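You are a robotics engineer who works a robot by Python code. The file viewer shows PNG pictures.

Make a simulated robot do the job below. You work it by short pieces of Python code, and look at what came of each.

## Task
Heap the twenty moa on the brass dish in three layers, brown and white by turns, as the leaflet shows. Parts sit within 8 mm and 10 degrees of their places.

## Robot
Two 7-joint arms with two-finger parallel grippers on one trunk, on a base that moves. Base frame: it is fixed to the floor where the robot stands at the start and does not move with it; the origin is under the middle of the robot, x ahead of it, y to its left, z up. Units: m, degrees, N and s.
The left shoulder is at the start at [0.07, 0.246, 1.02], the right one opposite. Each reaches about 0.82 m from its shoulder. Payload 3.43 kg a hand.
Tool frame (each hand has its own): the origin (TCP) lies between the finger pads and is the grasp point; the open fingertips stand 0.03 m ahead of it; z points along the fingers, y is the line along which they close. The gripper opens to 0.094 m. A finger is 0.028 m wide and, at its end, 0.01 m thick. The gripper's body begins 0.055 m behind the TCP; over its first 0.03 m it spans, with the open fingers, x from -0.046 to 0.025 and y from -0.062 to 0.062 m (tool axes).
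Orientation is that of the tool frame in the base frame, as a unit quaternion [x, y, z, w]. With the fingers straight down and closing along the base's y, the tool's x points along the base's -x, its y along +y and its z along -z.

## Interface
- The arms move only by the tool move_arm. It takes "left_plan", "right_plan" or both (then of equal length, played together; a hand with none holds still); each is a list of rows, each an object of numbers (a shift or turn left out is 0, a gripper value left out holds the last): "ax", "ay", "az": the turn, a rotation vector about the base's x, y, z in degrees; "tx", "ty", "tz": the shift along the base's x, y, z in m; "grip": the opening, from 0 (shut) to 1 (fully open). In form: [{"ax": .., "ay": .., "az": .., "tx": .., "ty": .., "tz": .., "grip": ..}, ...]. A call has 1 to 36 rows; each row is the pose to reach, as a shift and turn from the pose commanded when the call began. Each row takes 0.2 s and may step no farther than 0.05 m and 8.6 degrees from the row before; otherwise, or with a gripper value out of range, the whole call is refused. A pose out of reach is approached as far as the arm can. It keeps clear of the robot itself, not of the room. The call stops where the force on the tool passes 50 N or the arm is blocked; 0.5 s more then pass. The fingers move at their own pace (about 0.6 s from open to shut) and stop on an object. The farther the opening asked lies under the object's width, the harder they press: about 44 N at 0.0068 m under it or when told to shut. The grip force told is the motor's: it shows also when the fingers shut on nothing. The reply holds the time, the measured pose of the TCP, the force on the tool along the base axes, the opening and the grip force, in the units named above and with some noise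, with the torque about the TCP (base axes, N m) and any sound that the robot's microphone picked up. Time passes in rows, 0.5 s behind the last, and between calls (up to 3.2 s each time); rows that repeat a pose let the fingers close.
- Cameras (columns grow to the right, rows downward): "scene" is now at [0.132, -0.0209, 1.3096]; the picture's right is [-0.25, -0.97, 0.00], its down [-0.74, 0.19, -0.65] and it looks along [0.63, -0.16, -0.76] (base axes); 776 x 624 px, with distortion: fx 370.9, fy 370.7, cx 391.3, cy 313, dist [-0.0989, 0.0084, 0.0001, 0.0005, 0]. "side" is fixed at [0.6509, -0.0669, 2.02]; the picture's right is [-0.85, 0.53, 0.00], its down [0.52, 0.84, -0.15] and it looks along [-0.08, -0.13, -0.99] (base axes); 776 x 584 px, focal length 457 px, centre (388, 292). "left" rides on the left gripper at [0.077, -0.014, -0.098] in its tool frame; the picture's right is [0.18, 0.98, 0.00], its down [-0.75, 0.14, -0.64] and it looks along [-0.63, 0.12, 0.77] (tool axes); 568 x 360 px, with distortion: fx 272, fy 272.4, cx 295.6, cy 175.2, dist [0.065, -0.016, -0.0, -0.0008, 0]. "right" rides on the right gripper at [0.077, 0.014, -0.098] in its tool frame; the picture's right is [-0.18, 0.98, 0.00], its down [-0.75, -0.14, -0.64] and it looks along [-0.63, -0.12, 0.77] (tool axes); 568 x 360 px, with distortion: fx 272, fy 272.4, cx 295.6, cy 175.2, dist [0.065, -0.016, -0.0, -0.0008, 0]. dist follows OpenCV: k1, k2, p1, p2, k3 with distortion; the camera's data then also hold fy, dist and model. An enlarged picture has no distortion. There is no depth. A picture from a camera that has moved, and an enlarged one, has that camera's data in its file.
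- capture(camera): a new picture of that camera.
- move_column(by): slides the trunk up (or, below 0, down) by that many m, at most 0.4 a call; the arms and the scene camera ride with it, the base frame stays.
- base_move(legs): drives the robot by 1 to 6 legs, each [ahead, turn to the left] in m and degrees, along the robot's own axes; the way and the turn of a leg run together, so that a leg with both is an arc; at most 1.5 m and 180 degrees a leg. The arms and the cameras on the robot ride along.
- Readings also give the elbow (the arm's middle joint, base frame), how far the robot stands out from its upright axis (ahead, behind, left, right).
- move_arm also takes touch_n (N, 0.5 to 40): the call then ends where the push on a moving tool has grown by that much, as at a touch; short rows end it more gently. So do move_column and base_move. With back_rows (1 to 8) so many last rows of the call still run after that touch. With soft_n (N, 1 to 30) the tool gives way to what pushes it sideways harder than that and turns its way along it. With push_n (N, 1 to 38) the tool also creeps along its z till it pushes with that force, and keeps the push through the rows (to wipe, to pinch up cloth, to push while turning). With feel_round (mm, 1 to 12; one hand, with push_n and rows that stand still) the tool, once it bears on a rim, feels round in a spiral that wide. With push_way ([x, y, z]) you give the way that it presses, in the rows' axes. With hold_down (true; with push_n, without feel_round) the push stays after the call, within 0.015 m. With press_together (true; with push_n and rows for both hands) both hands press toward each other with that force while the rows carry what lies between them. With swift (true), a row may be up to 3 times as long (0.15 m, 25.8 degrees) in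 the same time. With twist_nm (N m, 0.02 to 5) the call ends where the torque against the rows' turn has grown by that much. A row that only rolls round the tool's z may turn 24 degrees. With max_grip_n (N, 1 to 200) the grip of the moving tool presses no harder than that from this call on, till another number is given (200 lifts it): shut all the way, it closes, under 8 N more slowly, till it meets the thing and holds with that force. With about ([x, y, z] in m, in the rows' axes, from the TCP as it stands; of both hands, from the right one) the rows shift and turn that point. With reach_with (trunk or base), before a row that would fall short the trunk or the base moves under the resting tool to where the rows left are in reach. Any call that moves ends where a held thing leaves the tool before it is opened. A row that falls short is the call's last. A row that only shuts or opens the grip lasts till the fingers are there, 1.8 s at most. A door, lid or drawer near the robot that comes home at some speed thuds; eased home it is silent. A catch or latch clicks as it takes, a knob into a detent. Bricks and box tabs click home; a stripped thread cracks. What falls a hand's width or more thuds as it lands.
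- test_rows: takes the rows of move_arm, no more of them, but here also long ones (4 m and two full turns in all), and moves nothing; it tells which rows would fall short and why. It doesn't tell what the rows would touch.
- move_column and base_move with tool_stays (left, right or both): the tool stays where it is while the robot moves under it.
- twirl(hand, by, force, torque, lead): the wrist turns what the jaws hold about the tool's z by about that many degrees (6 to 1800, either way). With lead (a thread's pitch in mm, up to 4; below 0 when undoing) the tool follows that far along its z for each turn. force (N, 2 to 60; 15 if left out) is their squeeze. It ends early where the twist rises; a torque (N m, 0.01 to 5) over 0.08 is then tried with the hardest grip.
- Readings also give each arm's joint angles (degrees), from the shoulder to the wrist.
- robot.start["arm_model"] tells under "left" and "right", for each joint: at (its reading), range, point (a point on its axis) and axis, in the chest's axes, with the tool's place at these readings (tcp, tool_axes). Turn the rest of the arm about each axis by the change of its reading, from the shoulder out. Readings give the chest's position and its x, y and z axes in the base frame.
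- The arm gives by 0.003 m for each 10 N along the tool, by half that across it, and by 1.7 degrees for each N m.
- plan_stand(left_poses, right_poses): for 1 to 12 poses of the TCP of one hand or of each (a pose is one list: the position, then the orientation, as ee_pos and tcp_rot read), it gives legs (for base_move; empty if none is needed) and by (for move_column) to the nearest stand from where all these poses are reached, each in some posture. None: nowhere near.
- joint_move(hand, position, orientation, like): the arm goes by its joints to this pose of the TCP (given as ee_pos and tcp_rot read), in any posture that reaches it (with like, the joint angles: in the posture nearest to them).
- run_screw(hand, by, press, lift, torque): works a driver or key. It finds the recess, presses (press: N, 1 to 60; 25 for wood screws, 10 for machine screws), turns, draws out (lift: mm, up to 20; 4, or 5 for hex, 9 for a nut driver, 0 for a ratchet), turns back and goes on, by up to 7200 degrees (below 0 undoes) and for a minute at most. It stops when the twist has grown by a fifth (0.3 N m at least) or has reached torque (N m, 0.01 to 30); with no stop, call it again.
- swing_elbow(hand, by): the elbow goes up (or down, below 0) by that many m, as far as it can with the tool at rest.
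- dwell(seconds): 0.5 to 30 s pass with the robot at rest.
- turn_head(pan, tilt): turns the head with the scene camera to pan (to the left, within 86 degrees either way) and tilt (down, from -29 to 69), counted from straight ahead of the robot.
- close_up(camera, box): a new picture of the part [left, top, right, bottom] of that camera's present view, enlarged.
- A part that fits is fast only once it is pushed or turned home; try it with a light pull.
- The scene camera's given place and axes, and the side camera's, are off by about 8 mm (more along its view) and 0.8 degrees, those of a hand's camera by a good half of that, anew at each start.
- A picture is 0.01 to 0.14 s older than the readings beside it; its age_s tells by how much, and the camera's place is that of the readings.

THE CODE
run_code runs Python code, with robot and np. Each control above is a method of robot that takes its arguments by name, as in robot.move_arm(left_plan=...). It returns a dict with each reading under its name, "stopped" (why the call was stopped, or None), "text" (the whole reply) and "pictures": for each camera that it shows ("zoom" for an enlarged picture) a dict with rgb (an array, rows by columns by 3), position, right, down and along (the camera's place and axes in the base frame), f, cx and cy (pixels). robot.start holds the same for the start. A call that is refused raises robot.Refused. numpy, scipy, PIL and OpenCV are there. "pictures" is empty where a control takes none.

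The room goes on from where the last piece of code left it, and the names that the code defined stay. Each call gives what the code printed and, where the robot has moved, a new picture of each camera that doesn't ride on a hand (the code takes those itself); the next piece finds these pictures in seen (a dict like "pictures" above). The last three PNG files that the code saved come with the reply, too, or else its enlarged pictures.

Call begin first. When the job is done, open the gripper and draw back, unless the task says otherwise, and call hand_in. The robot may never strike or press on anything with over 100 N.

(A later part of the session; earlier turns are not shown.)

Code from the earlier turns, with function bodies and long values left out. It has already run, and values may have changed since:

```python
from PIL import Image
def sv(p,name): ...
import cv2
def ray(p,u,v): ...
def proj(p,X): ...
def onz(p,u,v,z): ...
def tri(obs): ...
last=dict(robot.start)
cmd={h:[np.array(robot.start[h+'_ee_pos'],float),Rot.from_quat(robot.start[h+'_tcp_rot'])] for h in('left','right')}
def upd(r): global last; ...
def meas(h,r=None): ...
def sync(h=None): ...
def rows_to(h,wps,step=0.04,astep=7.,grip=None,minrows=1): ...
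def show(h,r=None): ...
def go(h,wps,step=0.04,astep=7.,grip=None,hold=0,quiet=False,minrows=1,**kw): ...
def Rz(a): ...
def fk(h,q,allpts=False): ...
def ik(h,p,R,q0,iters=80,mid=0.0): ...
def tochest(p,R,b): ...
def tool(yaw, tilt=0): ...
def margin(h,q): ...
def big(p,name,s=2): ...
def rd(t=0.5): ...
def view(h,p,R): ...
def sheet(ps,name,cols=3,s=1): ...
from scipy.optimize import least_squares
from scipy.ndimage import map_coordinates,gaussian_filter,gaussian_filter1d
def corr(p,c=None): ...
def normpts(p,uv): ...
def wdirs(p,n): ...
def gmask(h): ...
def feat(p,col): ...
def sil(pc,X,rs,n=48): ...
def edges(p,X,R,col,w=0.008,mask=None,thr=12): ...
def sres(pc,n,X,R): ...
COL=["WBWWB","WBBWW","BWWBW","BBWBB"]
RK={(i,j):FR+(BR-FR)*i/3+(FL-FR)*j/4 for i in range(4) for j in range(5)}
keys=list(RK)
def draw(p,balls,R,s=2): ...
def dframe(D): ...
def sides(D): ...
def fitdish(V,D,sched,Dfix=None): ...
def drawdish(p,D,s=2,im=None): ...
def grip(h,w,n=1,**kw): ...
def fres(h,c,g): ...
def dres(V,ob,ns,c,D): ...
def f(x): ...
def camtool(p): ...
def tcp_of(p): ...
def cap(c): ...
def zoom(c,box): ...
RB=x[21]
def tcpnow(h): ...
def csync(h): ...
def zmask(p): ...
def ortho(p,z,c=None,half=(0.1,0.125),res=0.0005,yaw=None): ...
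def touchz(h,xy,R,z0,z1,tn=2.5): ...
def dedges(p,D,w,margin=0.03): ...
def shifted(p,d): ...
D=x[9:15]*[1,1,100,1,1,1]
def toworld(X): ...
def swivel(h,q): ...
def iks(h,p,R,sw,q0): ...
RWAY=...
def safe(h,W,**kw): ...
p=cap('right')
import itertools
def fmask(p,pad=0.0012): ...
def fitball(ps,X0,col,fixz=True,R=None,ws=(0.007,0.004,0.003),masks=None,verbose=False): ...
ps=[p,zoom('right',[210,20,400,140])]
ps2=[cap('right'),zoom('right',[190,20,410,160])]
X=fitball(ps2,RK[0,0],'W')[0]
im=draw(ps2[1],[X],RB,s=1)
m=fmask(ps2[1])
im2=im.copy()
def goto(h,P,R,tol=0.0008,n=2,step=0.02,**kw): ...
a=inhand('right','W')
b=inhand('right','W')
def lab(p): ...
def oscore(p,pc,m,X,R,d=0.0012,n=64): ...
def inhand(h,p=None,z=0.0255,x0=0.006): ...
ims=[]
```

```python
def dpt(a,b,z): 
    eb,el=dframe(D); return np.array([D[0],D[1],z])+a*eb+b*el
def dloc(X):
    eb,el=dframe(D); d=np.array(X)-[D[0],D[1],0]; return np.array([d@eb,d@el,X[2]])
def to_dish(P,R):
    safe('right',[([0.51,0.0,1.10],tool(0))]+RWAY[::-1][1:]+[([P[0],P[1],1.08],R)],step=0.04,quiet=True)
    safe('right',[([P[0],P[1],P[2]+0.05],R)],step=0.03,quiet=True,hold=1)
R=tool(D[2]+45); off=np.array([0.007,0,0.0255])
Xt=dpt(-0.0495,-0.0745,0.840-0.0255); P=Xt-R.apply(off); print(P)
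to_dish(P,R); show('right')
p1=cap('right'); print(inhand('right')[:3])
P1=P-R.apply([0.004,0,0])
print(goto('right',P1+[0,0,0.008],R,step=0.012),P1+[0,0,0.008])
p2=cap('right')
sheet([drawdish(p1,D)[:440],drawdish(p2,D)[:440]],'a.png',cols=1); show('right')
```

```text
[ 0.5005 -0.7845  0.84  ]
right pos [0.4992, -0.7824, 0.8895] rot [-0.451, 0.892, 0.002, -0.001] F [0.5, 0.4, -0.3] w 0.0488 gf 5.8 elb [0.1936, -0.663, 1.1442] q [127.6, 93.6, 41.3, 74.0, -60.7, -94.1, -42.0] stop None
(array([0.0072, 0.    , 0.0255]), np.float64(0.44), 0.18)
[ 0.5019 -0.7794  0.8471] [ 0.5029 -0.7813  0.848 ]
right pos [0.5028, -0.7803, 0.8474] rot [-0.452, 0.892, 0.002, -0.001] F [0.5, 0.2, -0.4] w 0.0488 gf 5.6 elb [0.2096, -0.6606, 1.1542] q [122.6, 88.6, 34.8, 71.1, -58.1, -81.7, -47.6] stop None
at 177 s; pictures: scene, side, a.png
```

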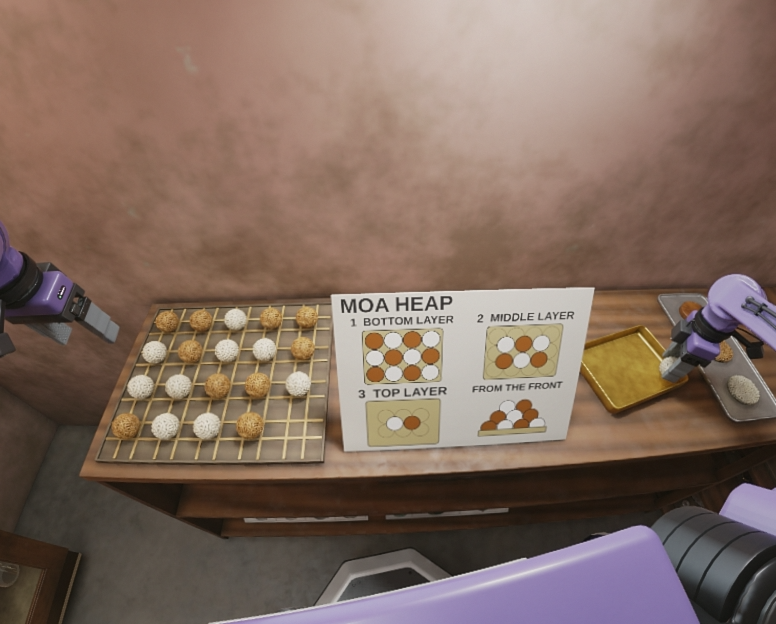

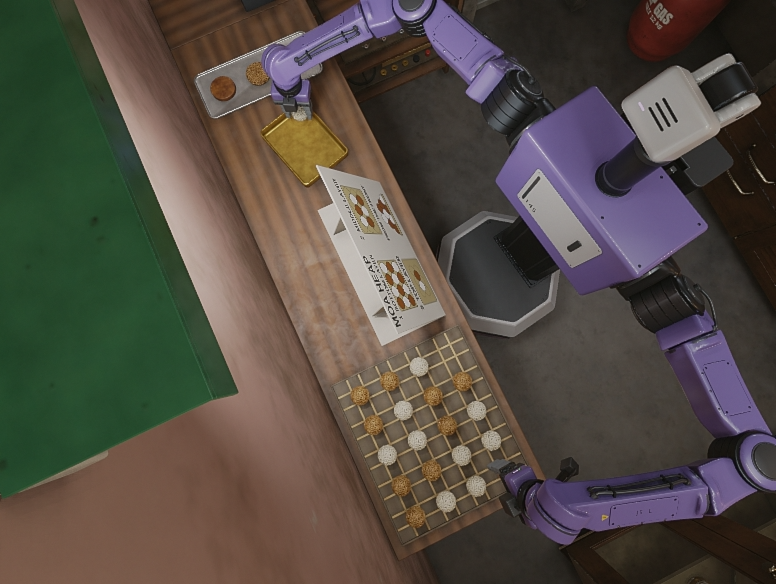

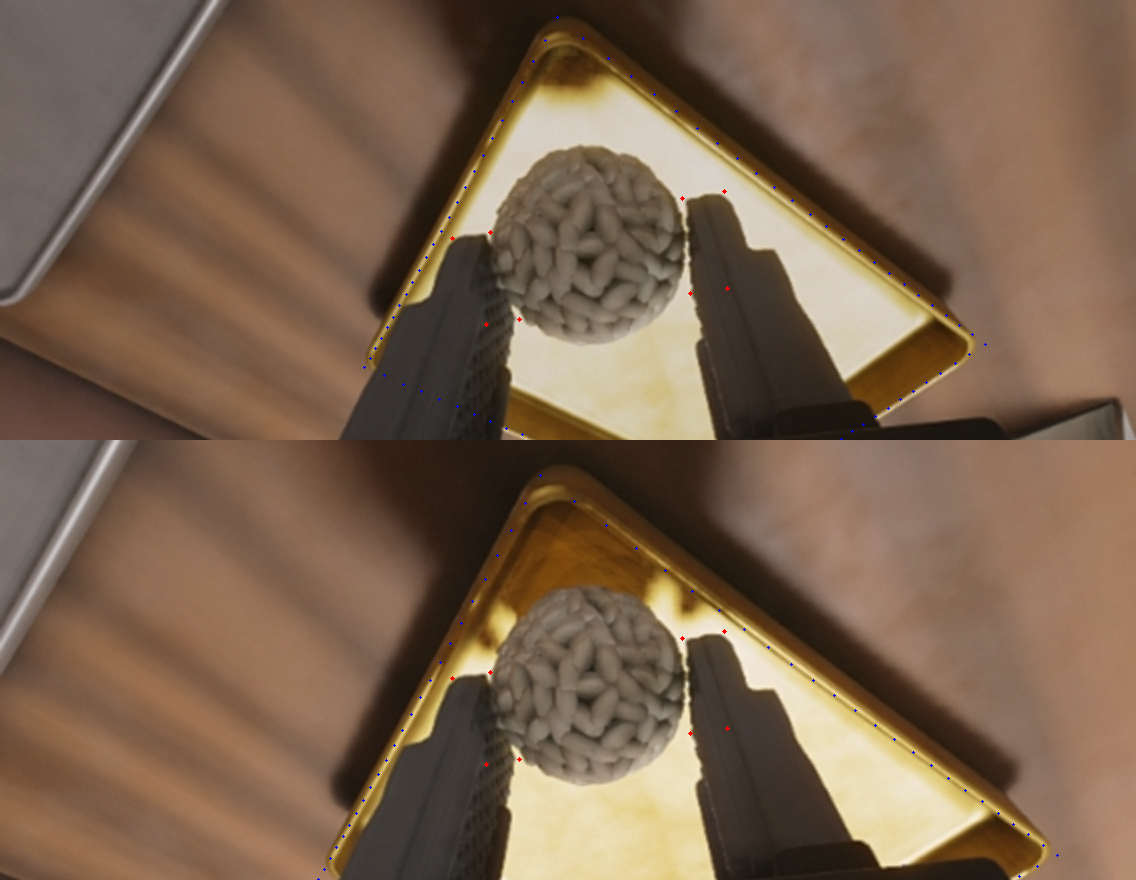

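```python
pz=zoom('right',[190,0,410,138]); pz2=cap('right')
def grid(im,res,half,hd,hw,col=(0,0,255)):
    for t in np.arange(-0.1,0.101,0.005):
        for a,b in[(hd,t),(-hd,t),(t*0.75,hw),(t*0.75,-hw)]: cv2.circle(im,(int(round((half[1]-b)/res)),int(round((half[0]-a)/res))),1,col,-1)
    return im
im=ortho(pz,0.808,res=0.00025).copy(); grid(im,0.00025,(0.1,0.125),0.078,0.103); grid(im,0.00025,(0.1,0.125),0.075,0.100,(0,255,0))
im2=ortho(pz2,0.808,res=0.00025).copy(); grid(im2,0.00025,(0.1,0.125),0.078,0.103)
Image.fromarray(np.hstack([im[:,500:],im2])).save('a.png')
print(pz['tcp'][0],rd()['right_ee_pos'],cmd['right'][0])
```

```text
[ 0.5019 -0.7794  0.8471] [0.5026, -0.7804, 0.8473] [ 0.5029 -0.7813  0.848 ]
at 178 s; pictures: scene, side, a.png
```

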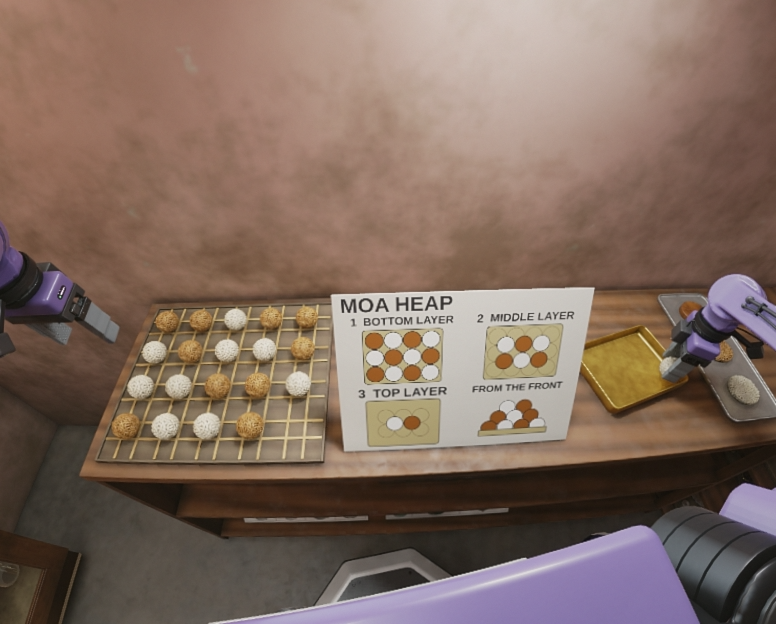

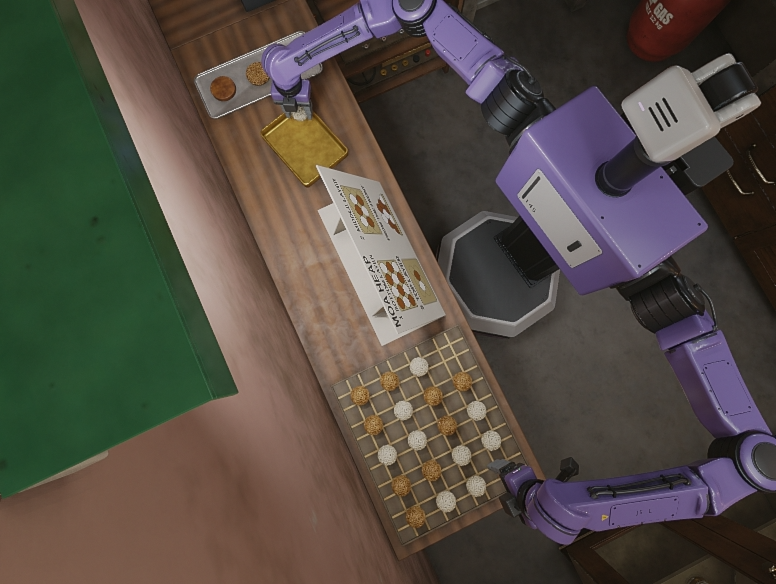

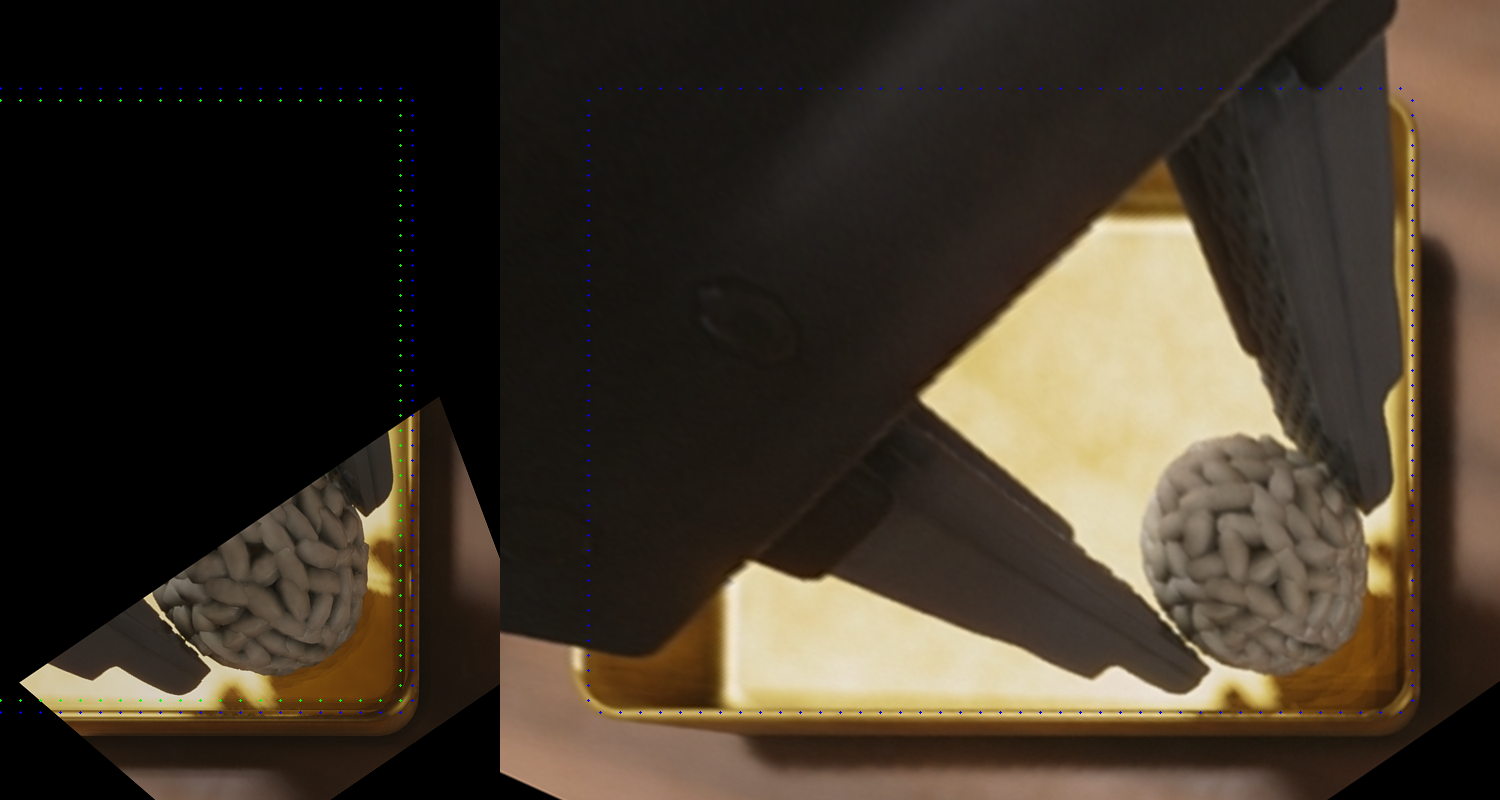

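```python
D[3:6]=[0.0795,0.105,0.8085]; PIT=0.051
Xt=dpt(-0.0505,-0.076,0.840-0.0255); P=Xt-R.apply(off)
go('right',[(P+[0,0,0.0005],R)],step=0.004,hold=2); r=rd(); print(tcpnow('right')[0],P,r['right_ft_force'])
p0=cap('right')
grip('right',0.056); p1=cap('right'); rd(1.0); p2=cap('right'); show('right')
go('right',[(P+[0,0,0.05],R)],step=0.012); p3=cap('right'); rd(2); p4=cap('right')
grip('right',0.068); p5=cap('right')
sheet([q['rgb'][:230,130:470] for q in(p0,p1,p2,p3,p4,p5)],'a.png',cols=3,s=1.3)
def hball(ps,X0,span=0.008,st=0.001,R=None,others=()):
    R=R or RB; pcs=[corr(p) for p in ps]; ms=[fmask(p) if 'hand' in p else np.ones(p['rgb'].shape[:2],np.uint8) for p in ps]
    best=np.array(X0,float)
    for sp,s_ in((span,st*2),(st*2,st/2)):
        g=np.arange(-sp,sp+1e-6,s_); S_=np.zeros((len(g),len(g)))
        for i,dx in enumerate(g):
            for j,dy in enumerate(g):
                t=np.sum([oscore(p,pc,m,best+[dx,dy,0],R,n=48) for p,pc,m in zip(ps,pcs,ms)],0); S_[i,j]=t[0]/max(t[1],12)
        i,j=np.unravel_index(S_.argmax(),S_.shape); best=best+[g[i],g[j],0]
    return best,round(S_.max(),2)
ZB0=0.8078
for q in(p3,p4,p5):
    X,s=hball([q],dpt(-0.051,-0.0765,ZB0)); print(dloc(X),s)
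```

```text
right pos [0.5011, -0.7855, 0.8419] rot [-0.451, 0.892, 0.002, -0.001] F [-0.8, -1.2, -0.9] w 0.0488 gf 5.6 elb [0.2154, -0.6557, 1.1529] q [121.4, 87.8, 33.8, 69.6, -57.0, -79.6, -49.7] stop None
[ 0.5004 -0.7859  0.8398] [ 0.4998 -0.7862  0.84  ] [-0.4, 0.3, 0.4]
right pos [0.5011, -0.7856, 0.8417] rot [-0.451, 0.892, 0.002, -0.001] F [0.4, -0.1, 0.1] w 0.0559 gf 0.1 elb [0.2155, -0.6572, 1.1564] q [121.3, 87.7, 33.8, 69.5, -56.9, -79.6, -49.8] stop None
right pos [0.4993, -0.7833, 0.8919] rot [-0.451, 0.892, 0.001, 0.001] F [0.0, 0.1, -0.9] w 0.0559 gf 0.1 elb [0.1934, -0.659, 1.1428] q [128.2, 93.4, 40.9, 73.4, -60.5, -94.4, -42.3] stop None
[-0.0593 -0.0777  0.8078] 0.31
[-0.059  -0.0823  0.8078] 0.32
[-0.0591 -0.0828  0.8078] 0.32
at 185 s; pictures: scene, side, a.png
```

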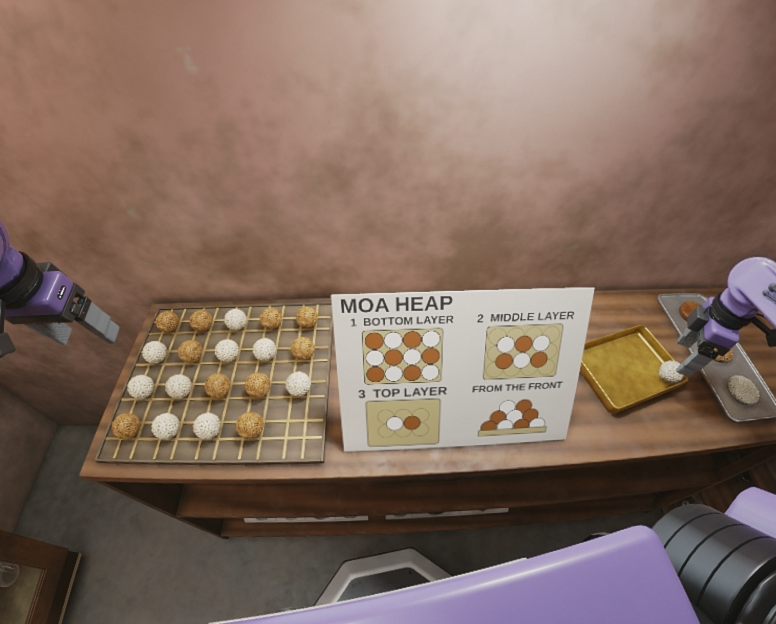

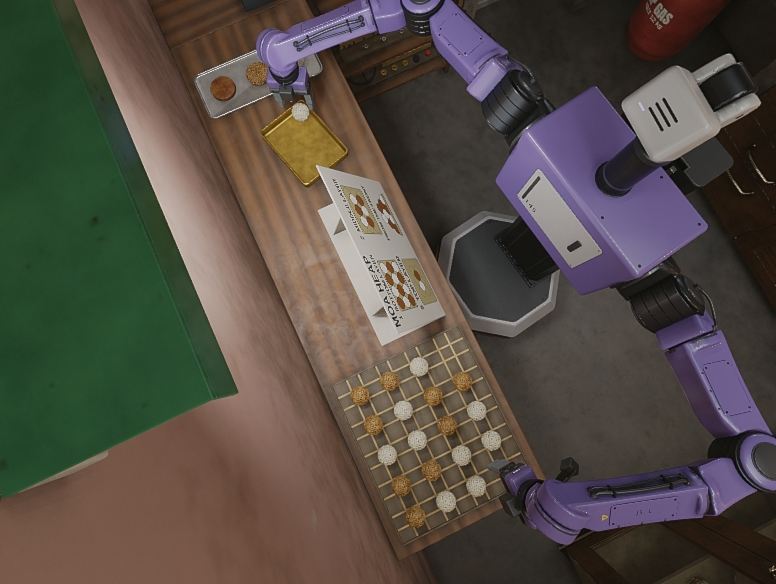

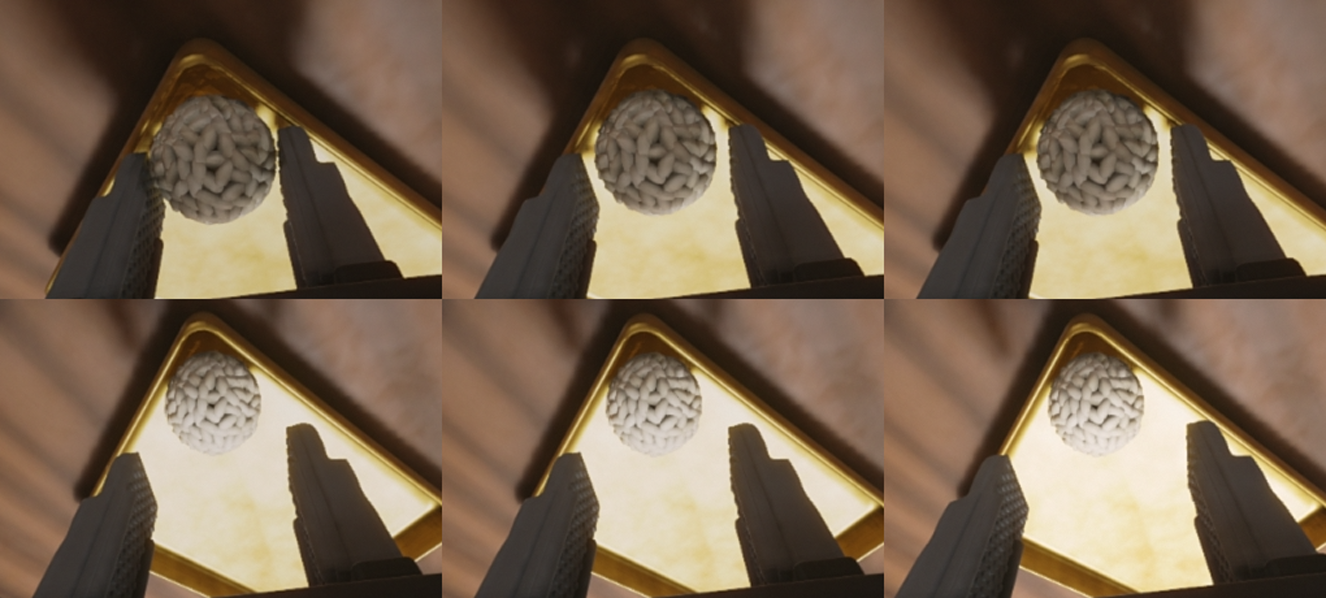

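```python
RELAY=np.array([0.5093,0.0005,0.8135])
left_in_rack={k:COL[k[0]][k[1]] for k in keys if k!=(0,0)}
LPARK=([0.56,0.25,1.0],tool(-6,5))
def chk(r,what=''):
    if r['stopped']: raise RuntimeError(what+' stopped: '+r['stopped'])
    for l in r['text'].split('\n'):
        if any(w in l for w in('sound','heard','thud','crack','out of reach','slip','left the')): print('TEXT:',l)
    return r
def est(h):
    "mean of the two independent pose readings"
    p=cap(h); return (p['tcp'][0]+np.array(last[h+'_ee_pos']))/2,p
def recal(h,gain=0.5):
    e,p=est(h); d=e-cmd[h][0]
    if np.linalg.norm(d)>0.006: raise RuntimeError(('pose off',h,d))
    cmd[h][0]=cmd[h][0]+gain*d; return p
def mv(h,W,**kw):
    kw.setdefault('quiet',True); return chk(safe(h,W,**kw))
def left_relay(k):
    col=left_in_rack[k]; X=RK[k].copy(); X[2]=0.8145
    tl={0:0,1:0,2:15,3:28}[k[0]]; R=tool(-6.5,tl); o=np.array([0,0,0.022])
    P=X-R.apply(o)
    H=P+[0,0,0.06]
    mv('left',[(H+[0,0,0.05],R),(H,R)],step=0.035,grip=0.068/0.094,hold=2); p=recal('left')
    Xm,n,e=fitball([p],X,col,ws=(0.005,0.003))
    if Xm is None or np.linalg.norm(Xm-X)>0.004: raise RuntimeError(('ball not where expected',Xm,X,n,e))
    Xm=(Xm+X)/2; Xm[2]=0.8135; P=Xm-R.apply(o)
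    mv('left',[(P,R)],step=0.015,hold=1)
    grip('left',0,max_grip_n=5); w=last['left_grip_width']
    if not 0.046<w<0.052: raise RuntimeError(('grip width',w))
    del left_in_rack[k]
    R2=tool(-6.5,0); P2=RELAY-R2.apply(o)
    mv('left',[(P+[0,0,0.09],R)],step=0.02)
    mv('left',[(P2+[0,0,0.09],R2),(P2+[0,0,0.03],R2)],step=0.03,hold=2); p=recal('left')
    if not 0.046<last['left_grip_width']<0.052: raise RuntimeError('lost')
    mv('left',[(P2+[0,0,0.002],R2)],step=0.01,hold=1)
    chk(grip('left',0.066))
    mv('left',[(P2+[0,0,0.08],R2)],step=0.025); p2=cap('left')
    mv('left',[LPARK],step=0.045)
    Xr,n,e=fitball([p2],np.r_[RELAY[:2],0.8145],col)
    print('left',k,col,'w',w,'pick err',((Xm-X)*2000)[:2].round(1),'relay at',Xr,n,e)
    return p,p2
RPARK=([0.55,-0.67,1.13],tool(45))
mv('right',[([0.52,-0.75,1.0],tool(50)),RPARK])
pa,pb=left_relay((0,1)); show('left')
sheet([pa['rgb'][:240],pb['rgb'][:240],draw(p5,[dpt(-0.051,-0.0765,ZB0)],RB,s=2)[:240,300:868]],'a.png',cols=3)
```

```text
left (0, 1) B w 0.0487 pick err [ 0.6 -0.1] relay at [0.5074 0.0012 0.8145] 45 0.56
left pos [0.5613, 0.2489, 0.9981] rot [0.051, 0.998, -0.003, 0.043] F [-0.7, 0.0, -0.6] w 0.0657 gf 0.0 elb [0.2425, 0.3912, 1.2222] q [130.8, 70.4, 47.5, 107.6, -52.8, -93.8, 52.1] stop None
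at 200 s; pictures: scene, side, a.png
```

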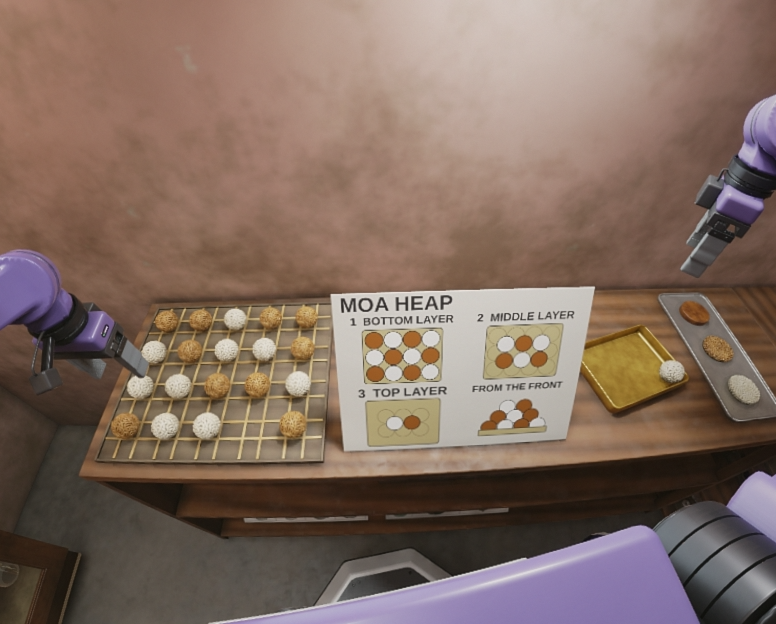

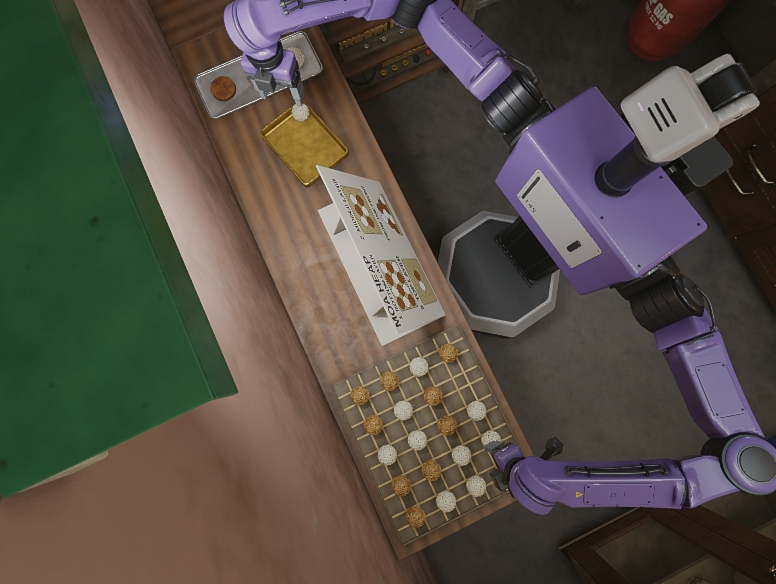

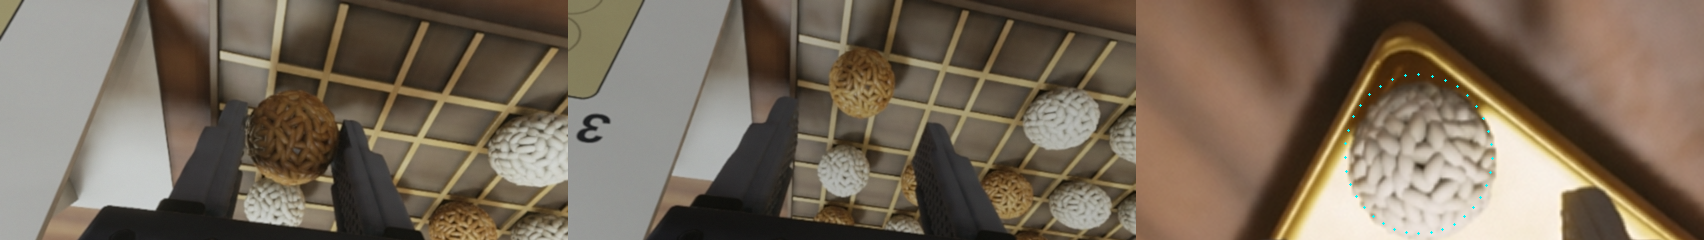

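```python
def right_pick(col,ox=0.0065,oz=0.0255):
    R=tool(0); o=np.array([ox,0,oz]); P=RELAY-R.apply(o)
    mv('right',RWAY[1:],step=0.045,grip=0.068/0.094)
    mv('right',[([P[0],P[1],0.90],R)],step=0.035,hold=2); p=recal('right')
    Xm,n,e=fitball([p,zoom('right',[200,10,400,140])],np.r_[RELAY[:2],0.8135],col,ws=(0.005,0.003))
    if Xm is None or np.linalg.norm((Xm-RELAY)[:2])>0.005: raise RuntimeError(('relay ball not where expected',Xm,n,e))
    Xu=(Xm+RELAY)/2; Xu[2]=0.813; P=Xu-R.apply(o)
    mv('right',[(P,R)],step=0.015,hold=1); e0,_=est('right')
    chk(grip('right',0,max_grip_n=5)); w=last['right_grip_width']
    if not 0.046<w<0.052: raise RuntimeError(('grip width',w))
    mv('right',[(P+[0,0,0.06],R)],step=0.015)
    print('right pick',col,'w',w,'seen',((Xm-RELAY)*1000)[:2].round(1),n,e,'pose err',((e0-P)*1000).round(1))
    return R.inv().apply(Xu-e0)*[1,0,1]
placed=[('W',dpt(-0.051,-0.0765,ZB0))]
def right_place(col,a,b,zc,ztcp,o,side=(0.003,0.003),yaw=45,wopen=0.056,release=True,over=0.012):
    R=tool(D[2]+yaw); eb,el=dframe(D)
    P=dpt(a,b,0)-R.apply(o); P[2]=ztcp; S_=side[0]*eb+side[1]*el
    mv('right',[([0.51,0.0,1.10],tool(0))]+RWAY[::-1][1:]+[([P[0],P[1],1.08],R)],step=0.04)
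    mv('right',[(P+S_+[0,0,0.055],R)],step=0.03,hold=2); p0=recal('right')
    if not 0.046<last['right_grip_width']<0.052: raise RuntimeError('lost')
    ih=inhand('right',z=o[2],x0=o[0]); print('in hand',ih[:3],'assumed',o)
    if ih[1]>1.4*ih[2]:
        if abs(ih[0][0]-o[0])>0.004: raise RuntimeError('ball shifted in hand')
        o=(o+ih[0])/2
    P=dpt(a,b,0)-R.apply(o); P[2]=ztcp
    global pend; pend=(col,a,b,zc,P,S_,R,wopen,over,p0)
    if release: return finish()
    return [p0]
def finish():
    col,a,b,zc,P,S_,R,wopen,over,p0=pend
    mv('right',[(P+S_+[0,0,over],R)],step=0.012,hold=2); F0=np.array(last['right_ft_force']); recal('right')
    mv('right',[(P+S_*0.7+[0,0,0.003],R),(P,R)],step=0.004,hold=3); e,p1=est('right'); F=np.array(last['right_ft_force'])-F0
    print('at place: err',((e-P)*1000).round(1),'dF',F.round(1),'w',last['right_grip_width'])
    if np.linalg.norm(F)>4: raise RuntimeError('pressing on something')
    chk(grip('right',wopen)); 
    mv('right',[(P+[0,0,0.02],R)],step=0.01); mv('right',[(P+[0,0,0.075],R)],step=0.03,grip=0.068/0.094,hold=1); p2=cap('right')
    placed.append((col,dpt(a,b,zc)))
    return [p0,p1,p2]
def leave():
    P,R=cmd['right']; mv('right',[([P[0],P[1],max(1.06,P[2])],R),RPARK],step=0.045)
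def pics(ps,name='a.png'):
    sheet([draw(p,[x for c,x in placed],RB,s=1.6)[:360,190:740] for p in ps],name,cols=3)
o=right_pick('B'); ps=right_place('B',-0.0505,-0.0258,ZB0,0.8402,o); pics(ps); leave()
```

```text
right pick B w 0.049 seen [0.  0.6] 90 0.57 pose err [ 0.4  1.7 -1. ]
in hand (array([0.0081, 0.    , 0.0245]), np.float64(0.5), 0.22) assumed [ 0.0069 -0.      0.0245]
at place: err [0.4 0.8 0.2] dF [-0.3 -0.3 -0.1] w 0.049
at 227 s; pictures: scene, side, a.png
```

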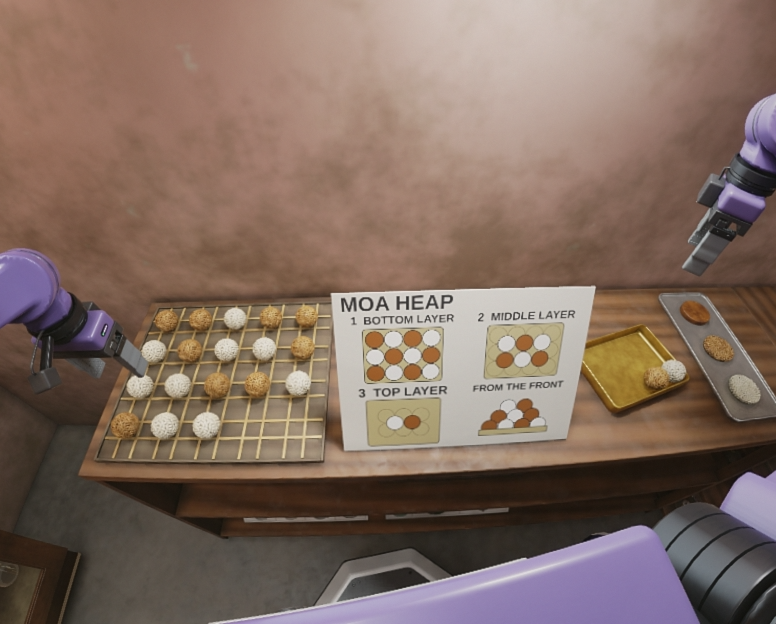

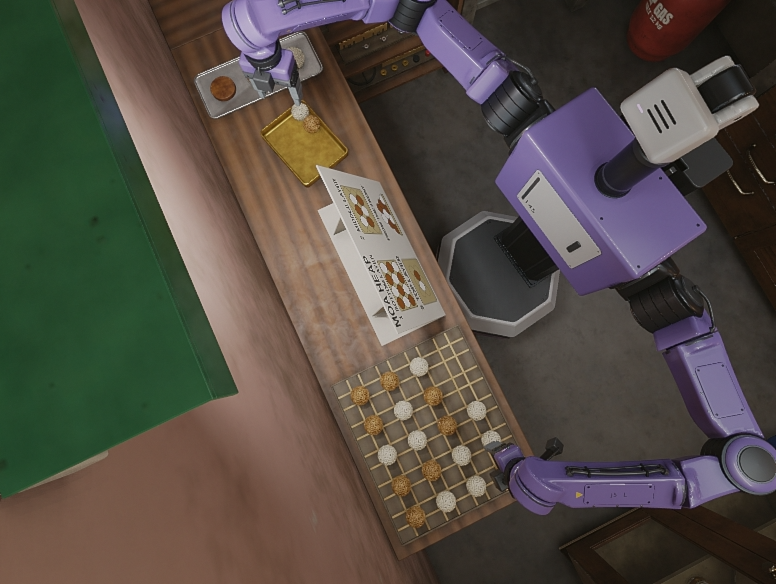

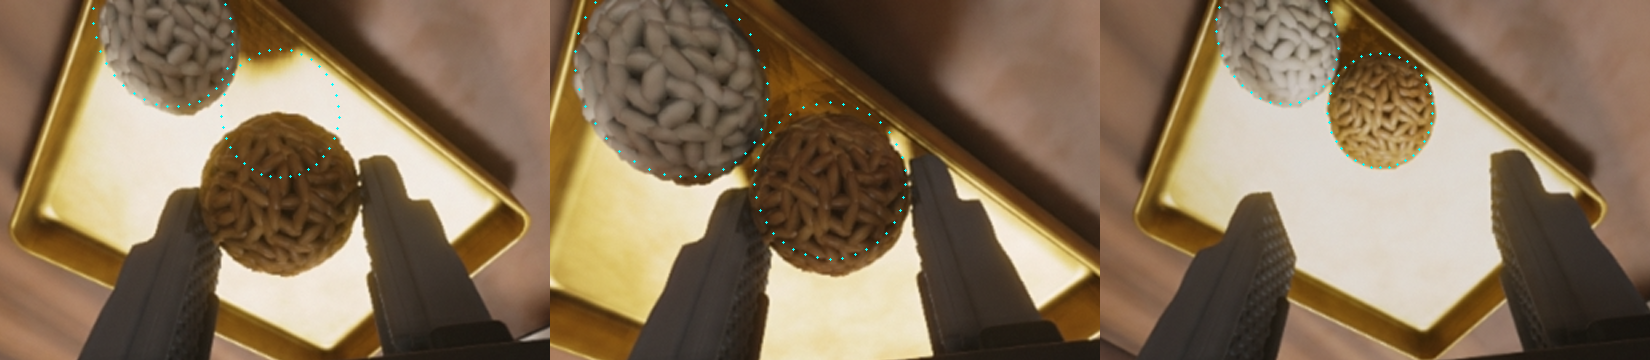

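```python
print('leaflet corner',tri([(seen['scene'],594,286),(seen['side'],317,165)]), tri([(seen['scene'],566,438),(seen['side'],378,183)]))
def shaft(P): return [min(P[0],0.56),min(P[1],-0.70)]
def right_place(col,a,b,zc,ztcp,o,side=(0.003,0.003),yaw=45,wopen=0.056,release=True,over=0.012):
    R=tool(D[2]+yaw); eb,el=dframe(D)
    P=dpt(a,b,0)-R.apply(o); P[2]=ztcp; S_=side[0]*eb+side[1]*el
    mv('right',[([0.51,0.0,1.10],tool(0))]+RWAY[::-1][1:]+[([*shaft(P),1.09],R)],step=0.04)
    mv('right',[([*shaft(P),P[2]+0.085],R),(P+S_+[0,0,0.055],R)],step=0.03,hold=2); p0=recal('right')
    if not 0.046<last['right_grip_width']<0.052: raise RuntimeError('lost')
    ih=inhand('right',z=o[2],x0=o[0]); print('in hand',ih[:3],'assumed',o)
    if ih[1]>1.4*ih[2]:
        if abs(ih[0][0]-o[0])>0.004: raise RuntimeError('ball shifted in hand')
        o=(o+ih[0])/2
    P=dpt(a,b,0)-R.apply(o); P[2]=ztcp
    global pend; pend=(col,a,b,zc,P,S_,R,wopen,over,p0)
    if release: return finish()
    return [p0]
def leave():
    P,R=cmd['right']; mv('right',[([*shaft(P),P[2]+0.015],R),([*shaft(P),max(1.09,P[2]+0.02)],R),RPARK],step=0.045)
def cycle(k,a,b,zc=ZB0,ztcp=0.8402,ox=0.0065,**kw):
    col=left_in_rack[k]; left_relay(k); o=right_pick(col,ox=ox); ps=right_place(col,a,b,zc,ztcp,o,**kw); leave(); return ps
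ps=cycle((0,2),-0.0505,0.0252)
ps+=cycle((0,4),-0.0505,0.0762,side=(0.003,0.0))
pics(ps)
```

```text
leaflet corner (array([ 0.5615, -0.51  ,  1.0517]), [0.0094, 0.0094]) (array([ 0.4185, -0.4925,  0.8042]), [0.0072, 0.0072])
left (0, 2) W w 0.049 pick err [-0.5  0.5] relay at [ 0.5074 -0.      0.8145] 45 0.26
right pick W w 0.0493 seen [-0.6  0.6] 81 0.44 pose err [1.6 0.9 0.2]
in hand (array([0.0085, 0.    , 0.0257]), np.float64(0.5), 0.22) assumed [ 0.0081 -0.      0.0257]
at place: err [-0.3 -0.9  0.1] dF [0.2 1.7 0.7] w 0.0493
left (0, 4) B w 0.0488 pick err [-1.2  1.6] relay at [0.5093 0.001  0.8145] 46 0.28
right pick B w 0.0492 seen [0.4 1. ] 83 0.54 pose err [ 1.2  0.3 -0.2]
in hand (array([0.0077, 0.    , 0.0253]), np.float64(0.5), 0.23) assumed [ 0.0077 -0.      0.0253]
at place: err [ 0.3  0.1 -0.2] dF [ 0.   0.2 -1.1] w 0.0492
at 312 s; pictures: scene, side, a.png
```

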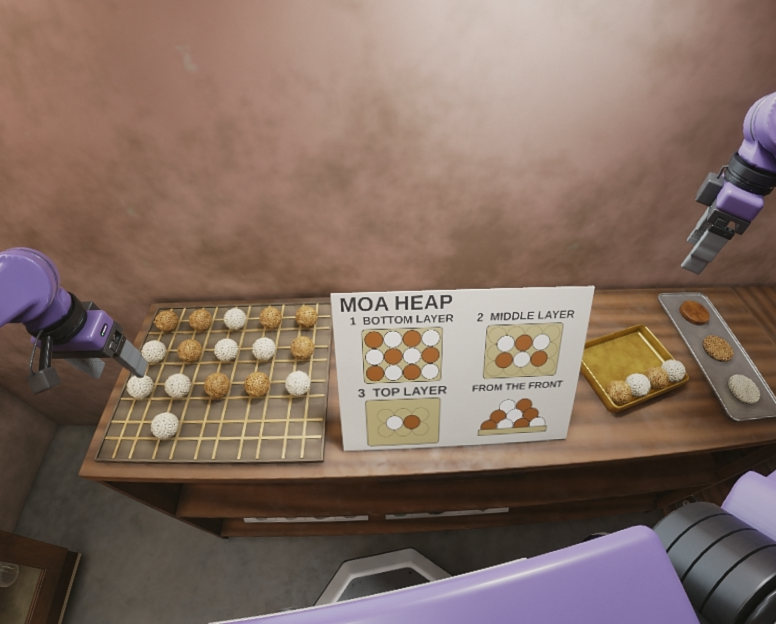

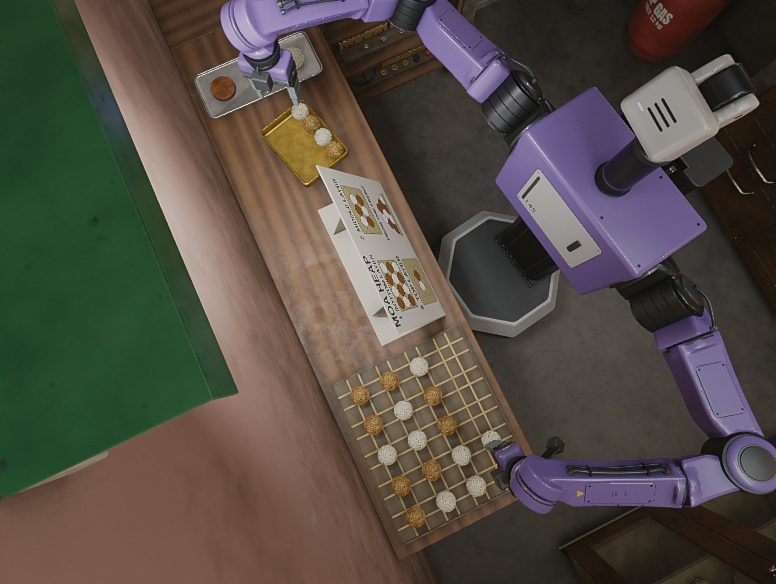

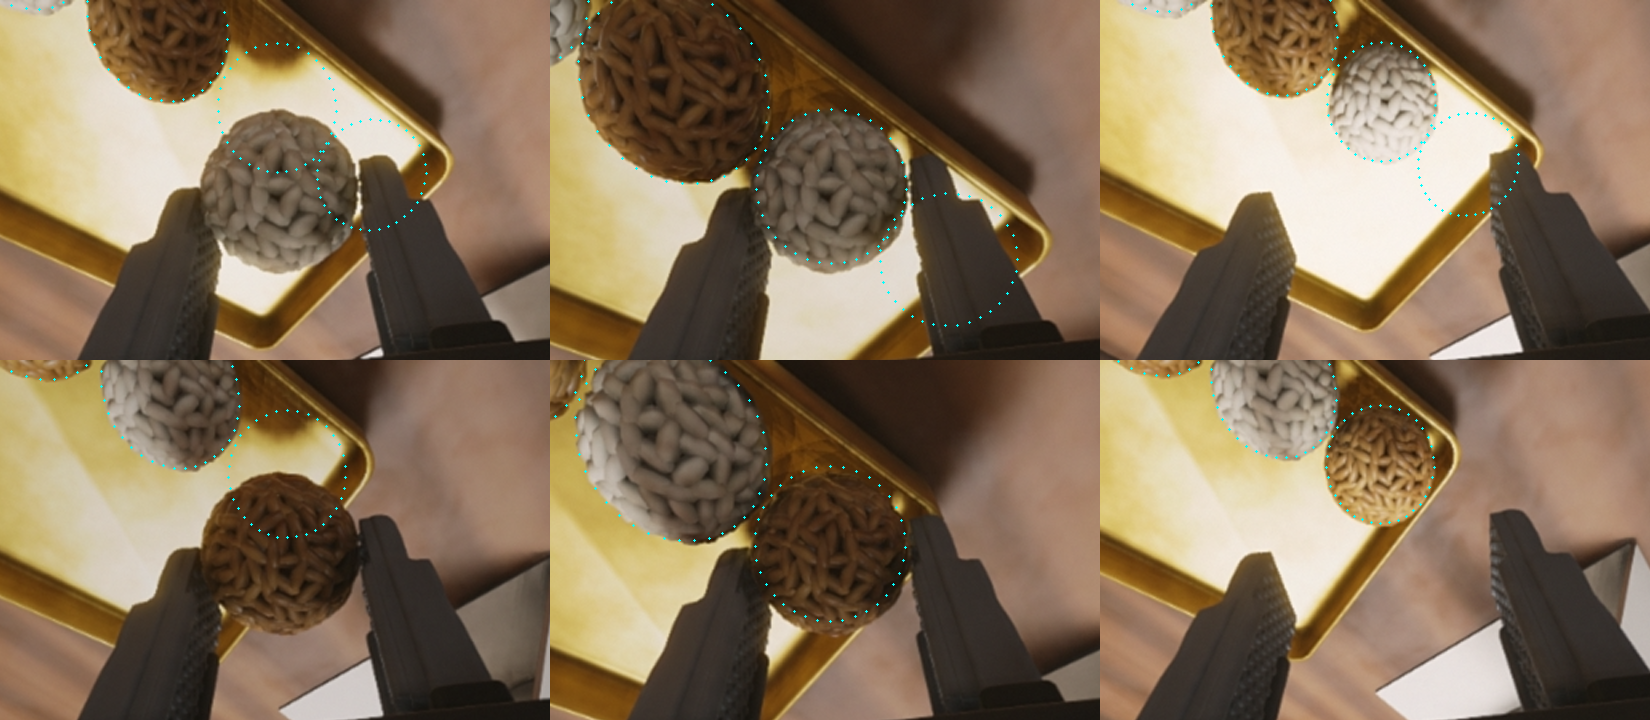

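```python
def pics(ps,name='a.png',n=None):
    sheet([draw(p,[x for c,x in placed],RB,s=1.3)[:300,150:600] for p in ps],name,cols=3)
ps=cycle((1,1),0.0,-0.0762)
ps+=cycle((0,3),0.0,-0.0256)
pics(ps)
```

```text
left (1, 1) B w 0.049 pick err [-0.  -0.3] relay at [ 0.5076 -0.0016  0.8145] 48 0.23
right pick B w 0.049 seen [-1.5 -0.4] 88 0.55 pose err [ 1.4  0.4 -1.6]
in hand (array([0.0079, 0.    , 0.0239]), np.float64(0.5), 0.25) assumed [ 0.0079 -0.      0.0239]
at place: err [ 1.6  1.1 -0.5] dF [0.9 1.  0.9] w 0.049
left (0, 3) W w 0.0491 pick err [-2.   0.3] relay at [0.5101 0.0012 0.8145] 47 0.25
right pick W w 0.049 seen [ 1.2 -0.4] 79 0.27 pose err [ 1.8  2.5 -0.6]
in hand (array([0.0079, 0.    , 0.0249]), np.float64(0.46), 0.23) assumed [ 0.0083 -0.      0.0249]
at place: err [-0.5  0.5  0.1] dF [ 0.3  0.2 -0.7] w 0.049
at 395 s; pictures: scene, side, a.png
```

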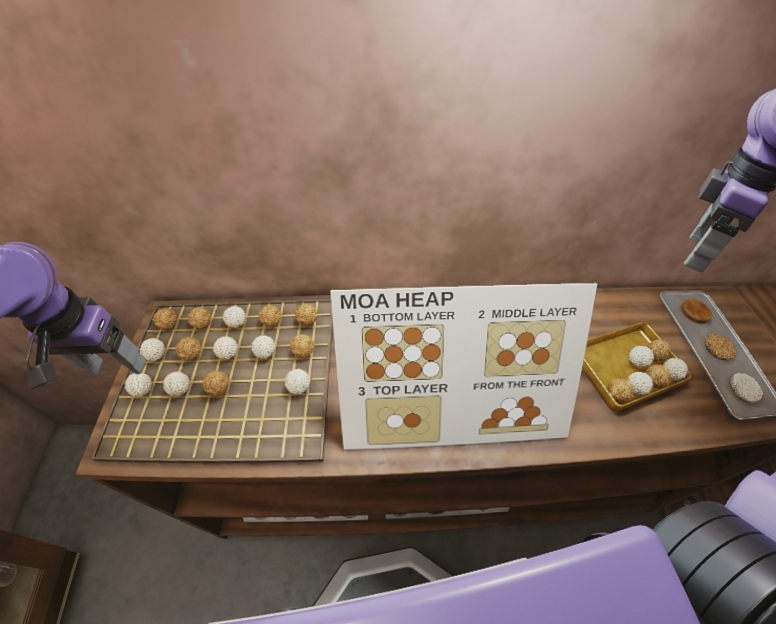

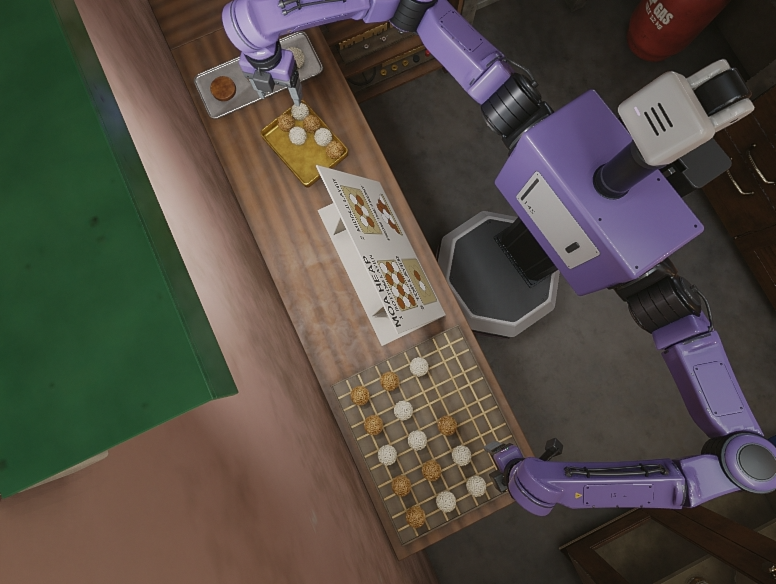

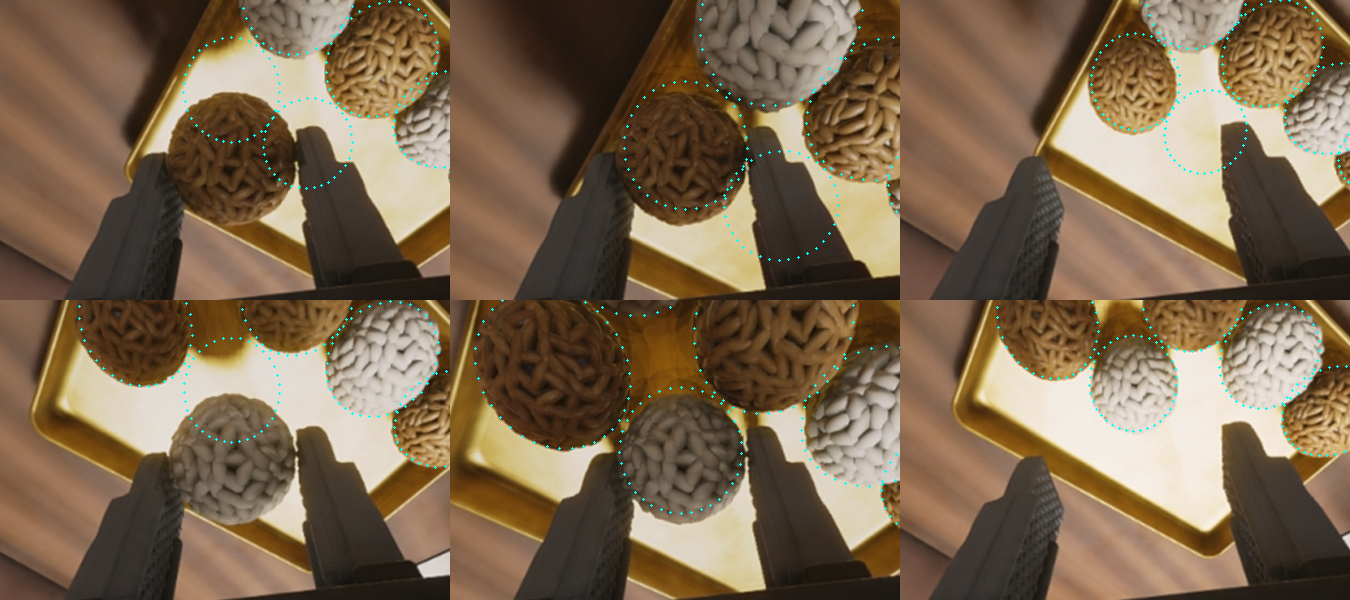

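```python
print(last['chest position']); show('left'); show('right')
ps=cycle((1,2),0.0,0.0252)
ps+=cycle((1,0),0.0,0.0762,side=(0.003,0.0))
pics(ps); print(last['chest position'])
```

```text
[0.0884, -0.1277, 1.1512]
left pos [0.5625, 0.2497, 0.9989] rot [0.05, 0.998, -0.001, 0.041] F [0.3, 0.3, 1.0] w 0.066 gf 0.0 elb [0.2421, 0.3869, 1.2276] q [135.7, 68.4, 43.0, 106.9, -50.4, -93.4, 51.5] stop None
right pos [0.5504, -0.6693, 1.1315] rot [-0.382, 0.924, -0.002, 0.0] F [0.6, -0.8, 0.5] w 0.0681 gf 0.0 elb [0.2359, -0.651, 1.1994] q [141.5, 80.0, 58.7, 81.2, -28.7, -143.2, 13.3] stop None
left (1, 2) B w 0.049 pick err [-1.1  1. ] relay at [0.5076 0.0011 0.8145] 45 0.57
right pick B w 0.0488 seen [1.5 0.2] 87 0.52 pose err [ 1.4  1.2 -0.9]
in hand (array([0.0067, 0.    , 0.0246]), np.float64(0.5), 0.27) assumed [ 0.0079 -0.      0.0246]
at place: err [-0.3  0.6  0.5] dF [-0.4  0.3 -0.1] w 0.0488
left (1, 0) W w 0.0487 pick err [-1.2  1.6] relay at [0.5085 0.0001 0.8145] 45 0.29
right pick W w 0.0492 seen [ 0.1 -0.9] 82 0.43 pose err [0.1 0.2 0.3]
in hand (array([0.0078, 0.    , 0.0258]), np.float64(0.43), 0.24) assumed [ 0.0066 -0.      0.0258]
at place: err [0.2 0.7 1. ] dF [ 0.  -0.2 -0.3] w 0.049
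[0.0898, -0.128, 1.1561]
at 478 s; pictures: scene, side, a.png
```

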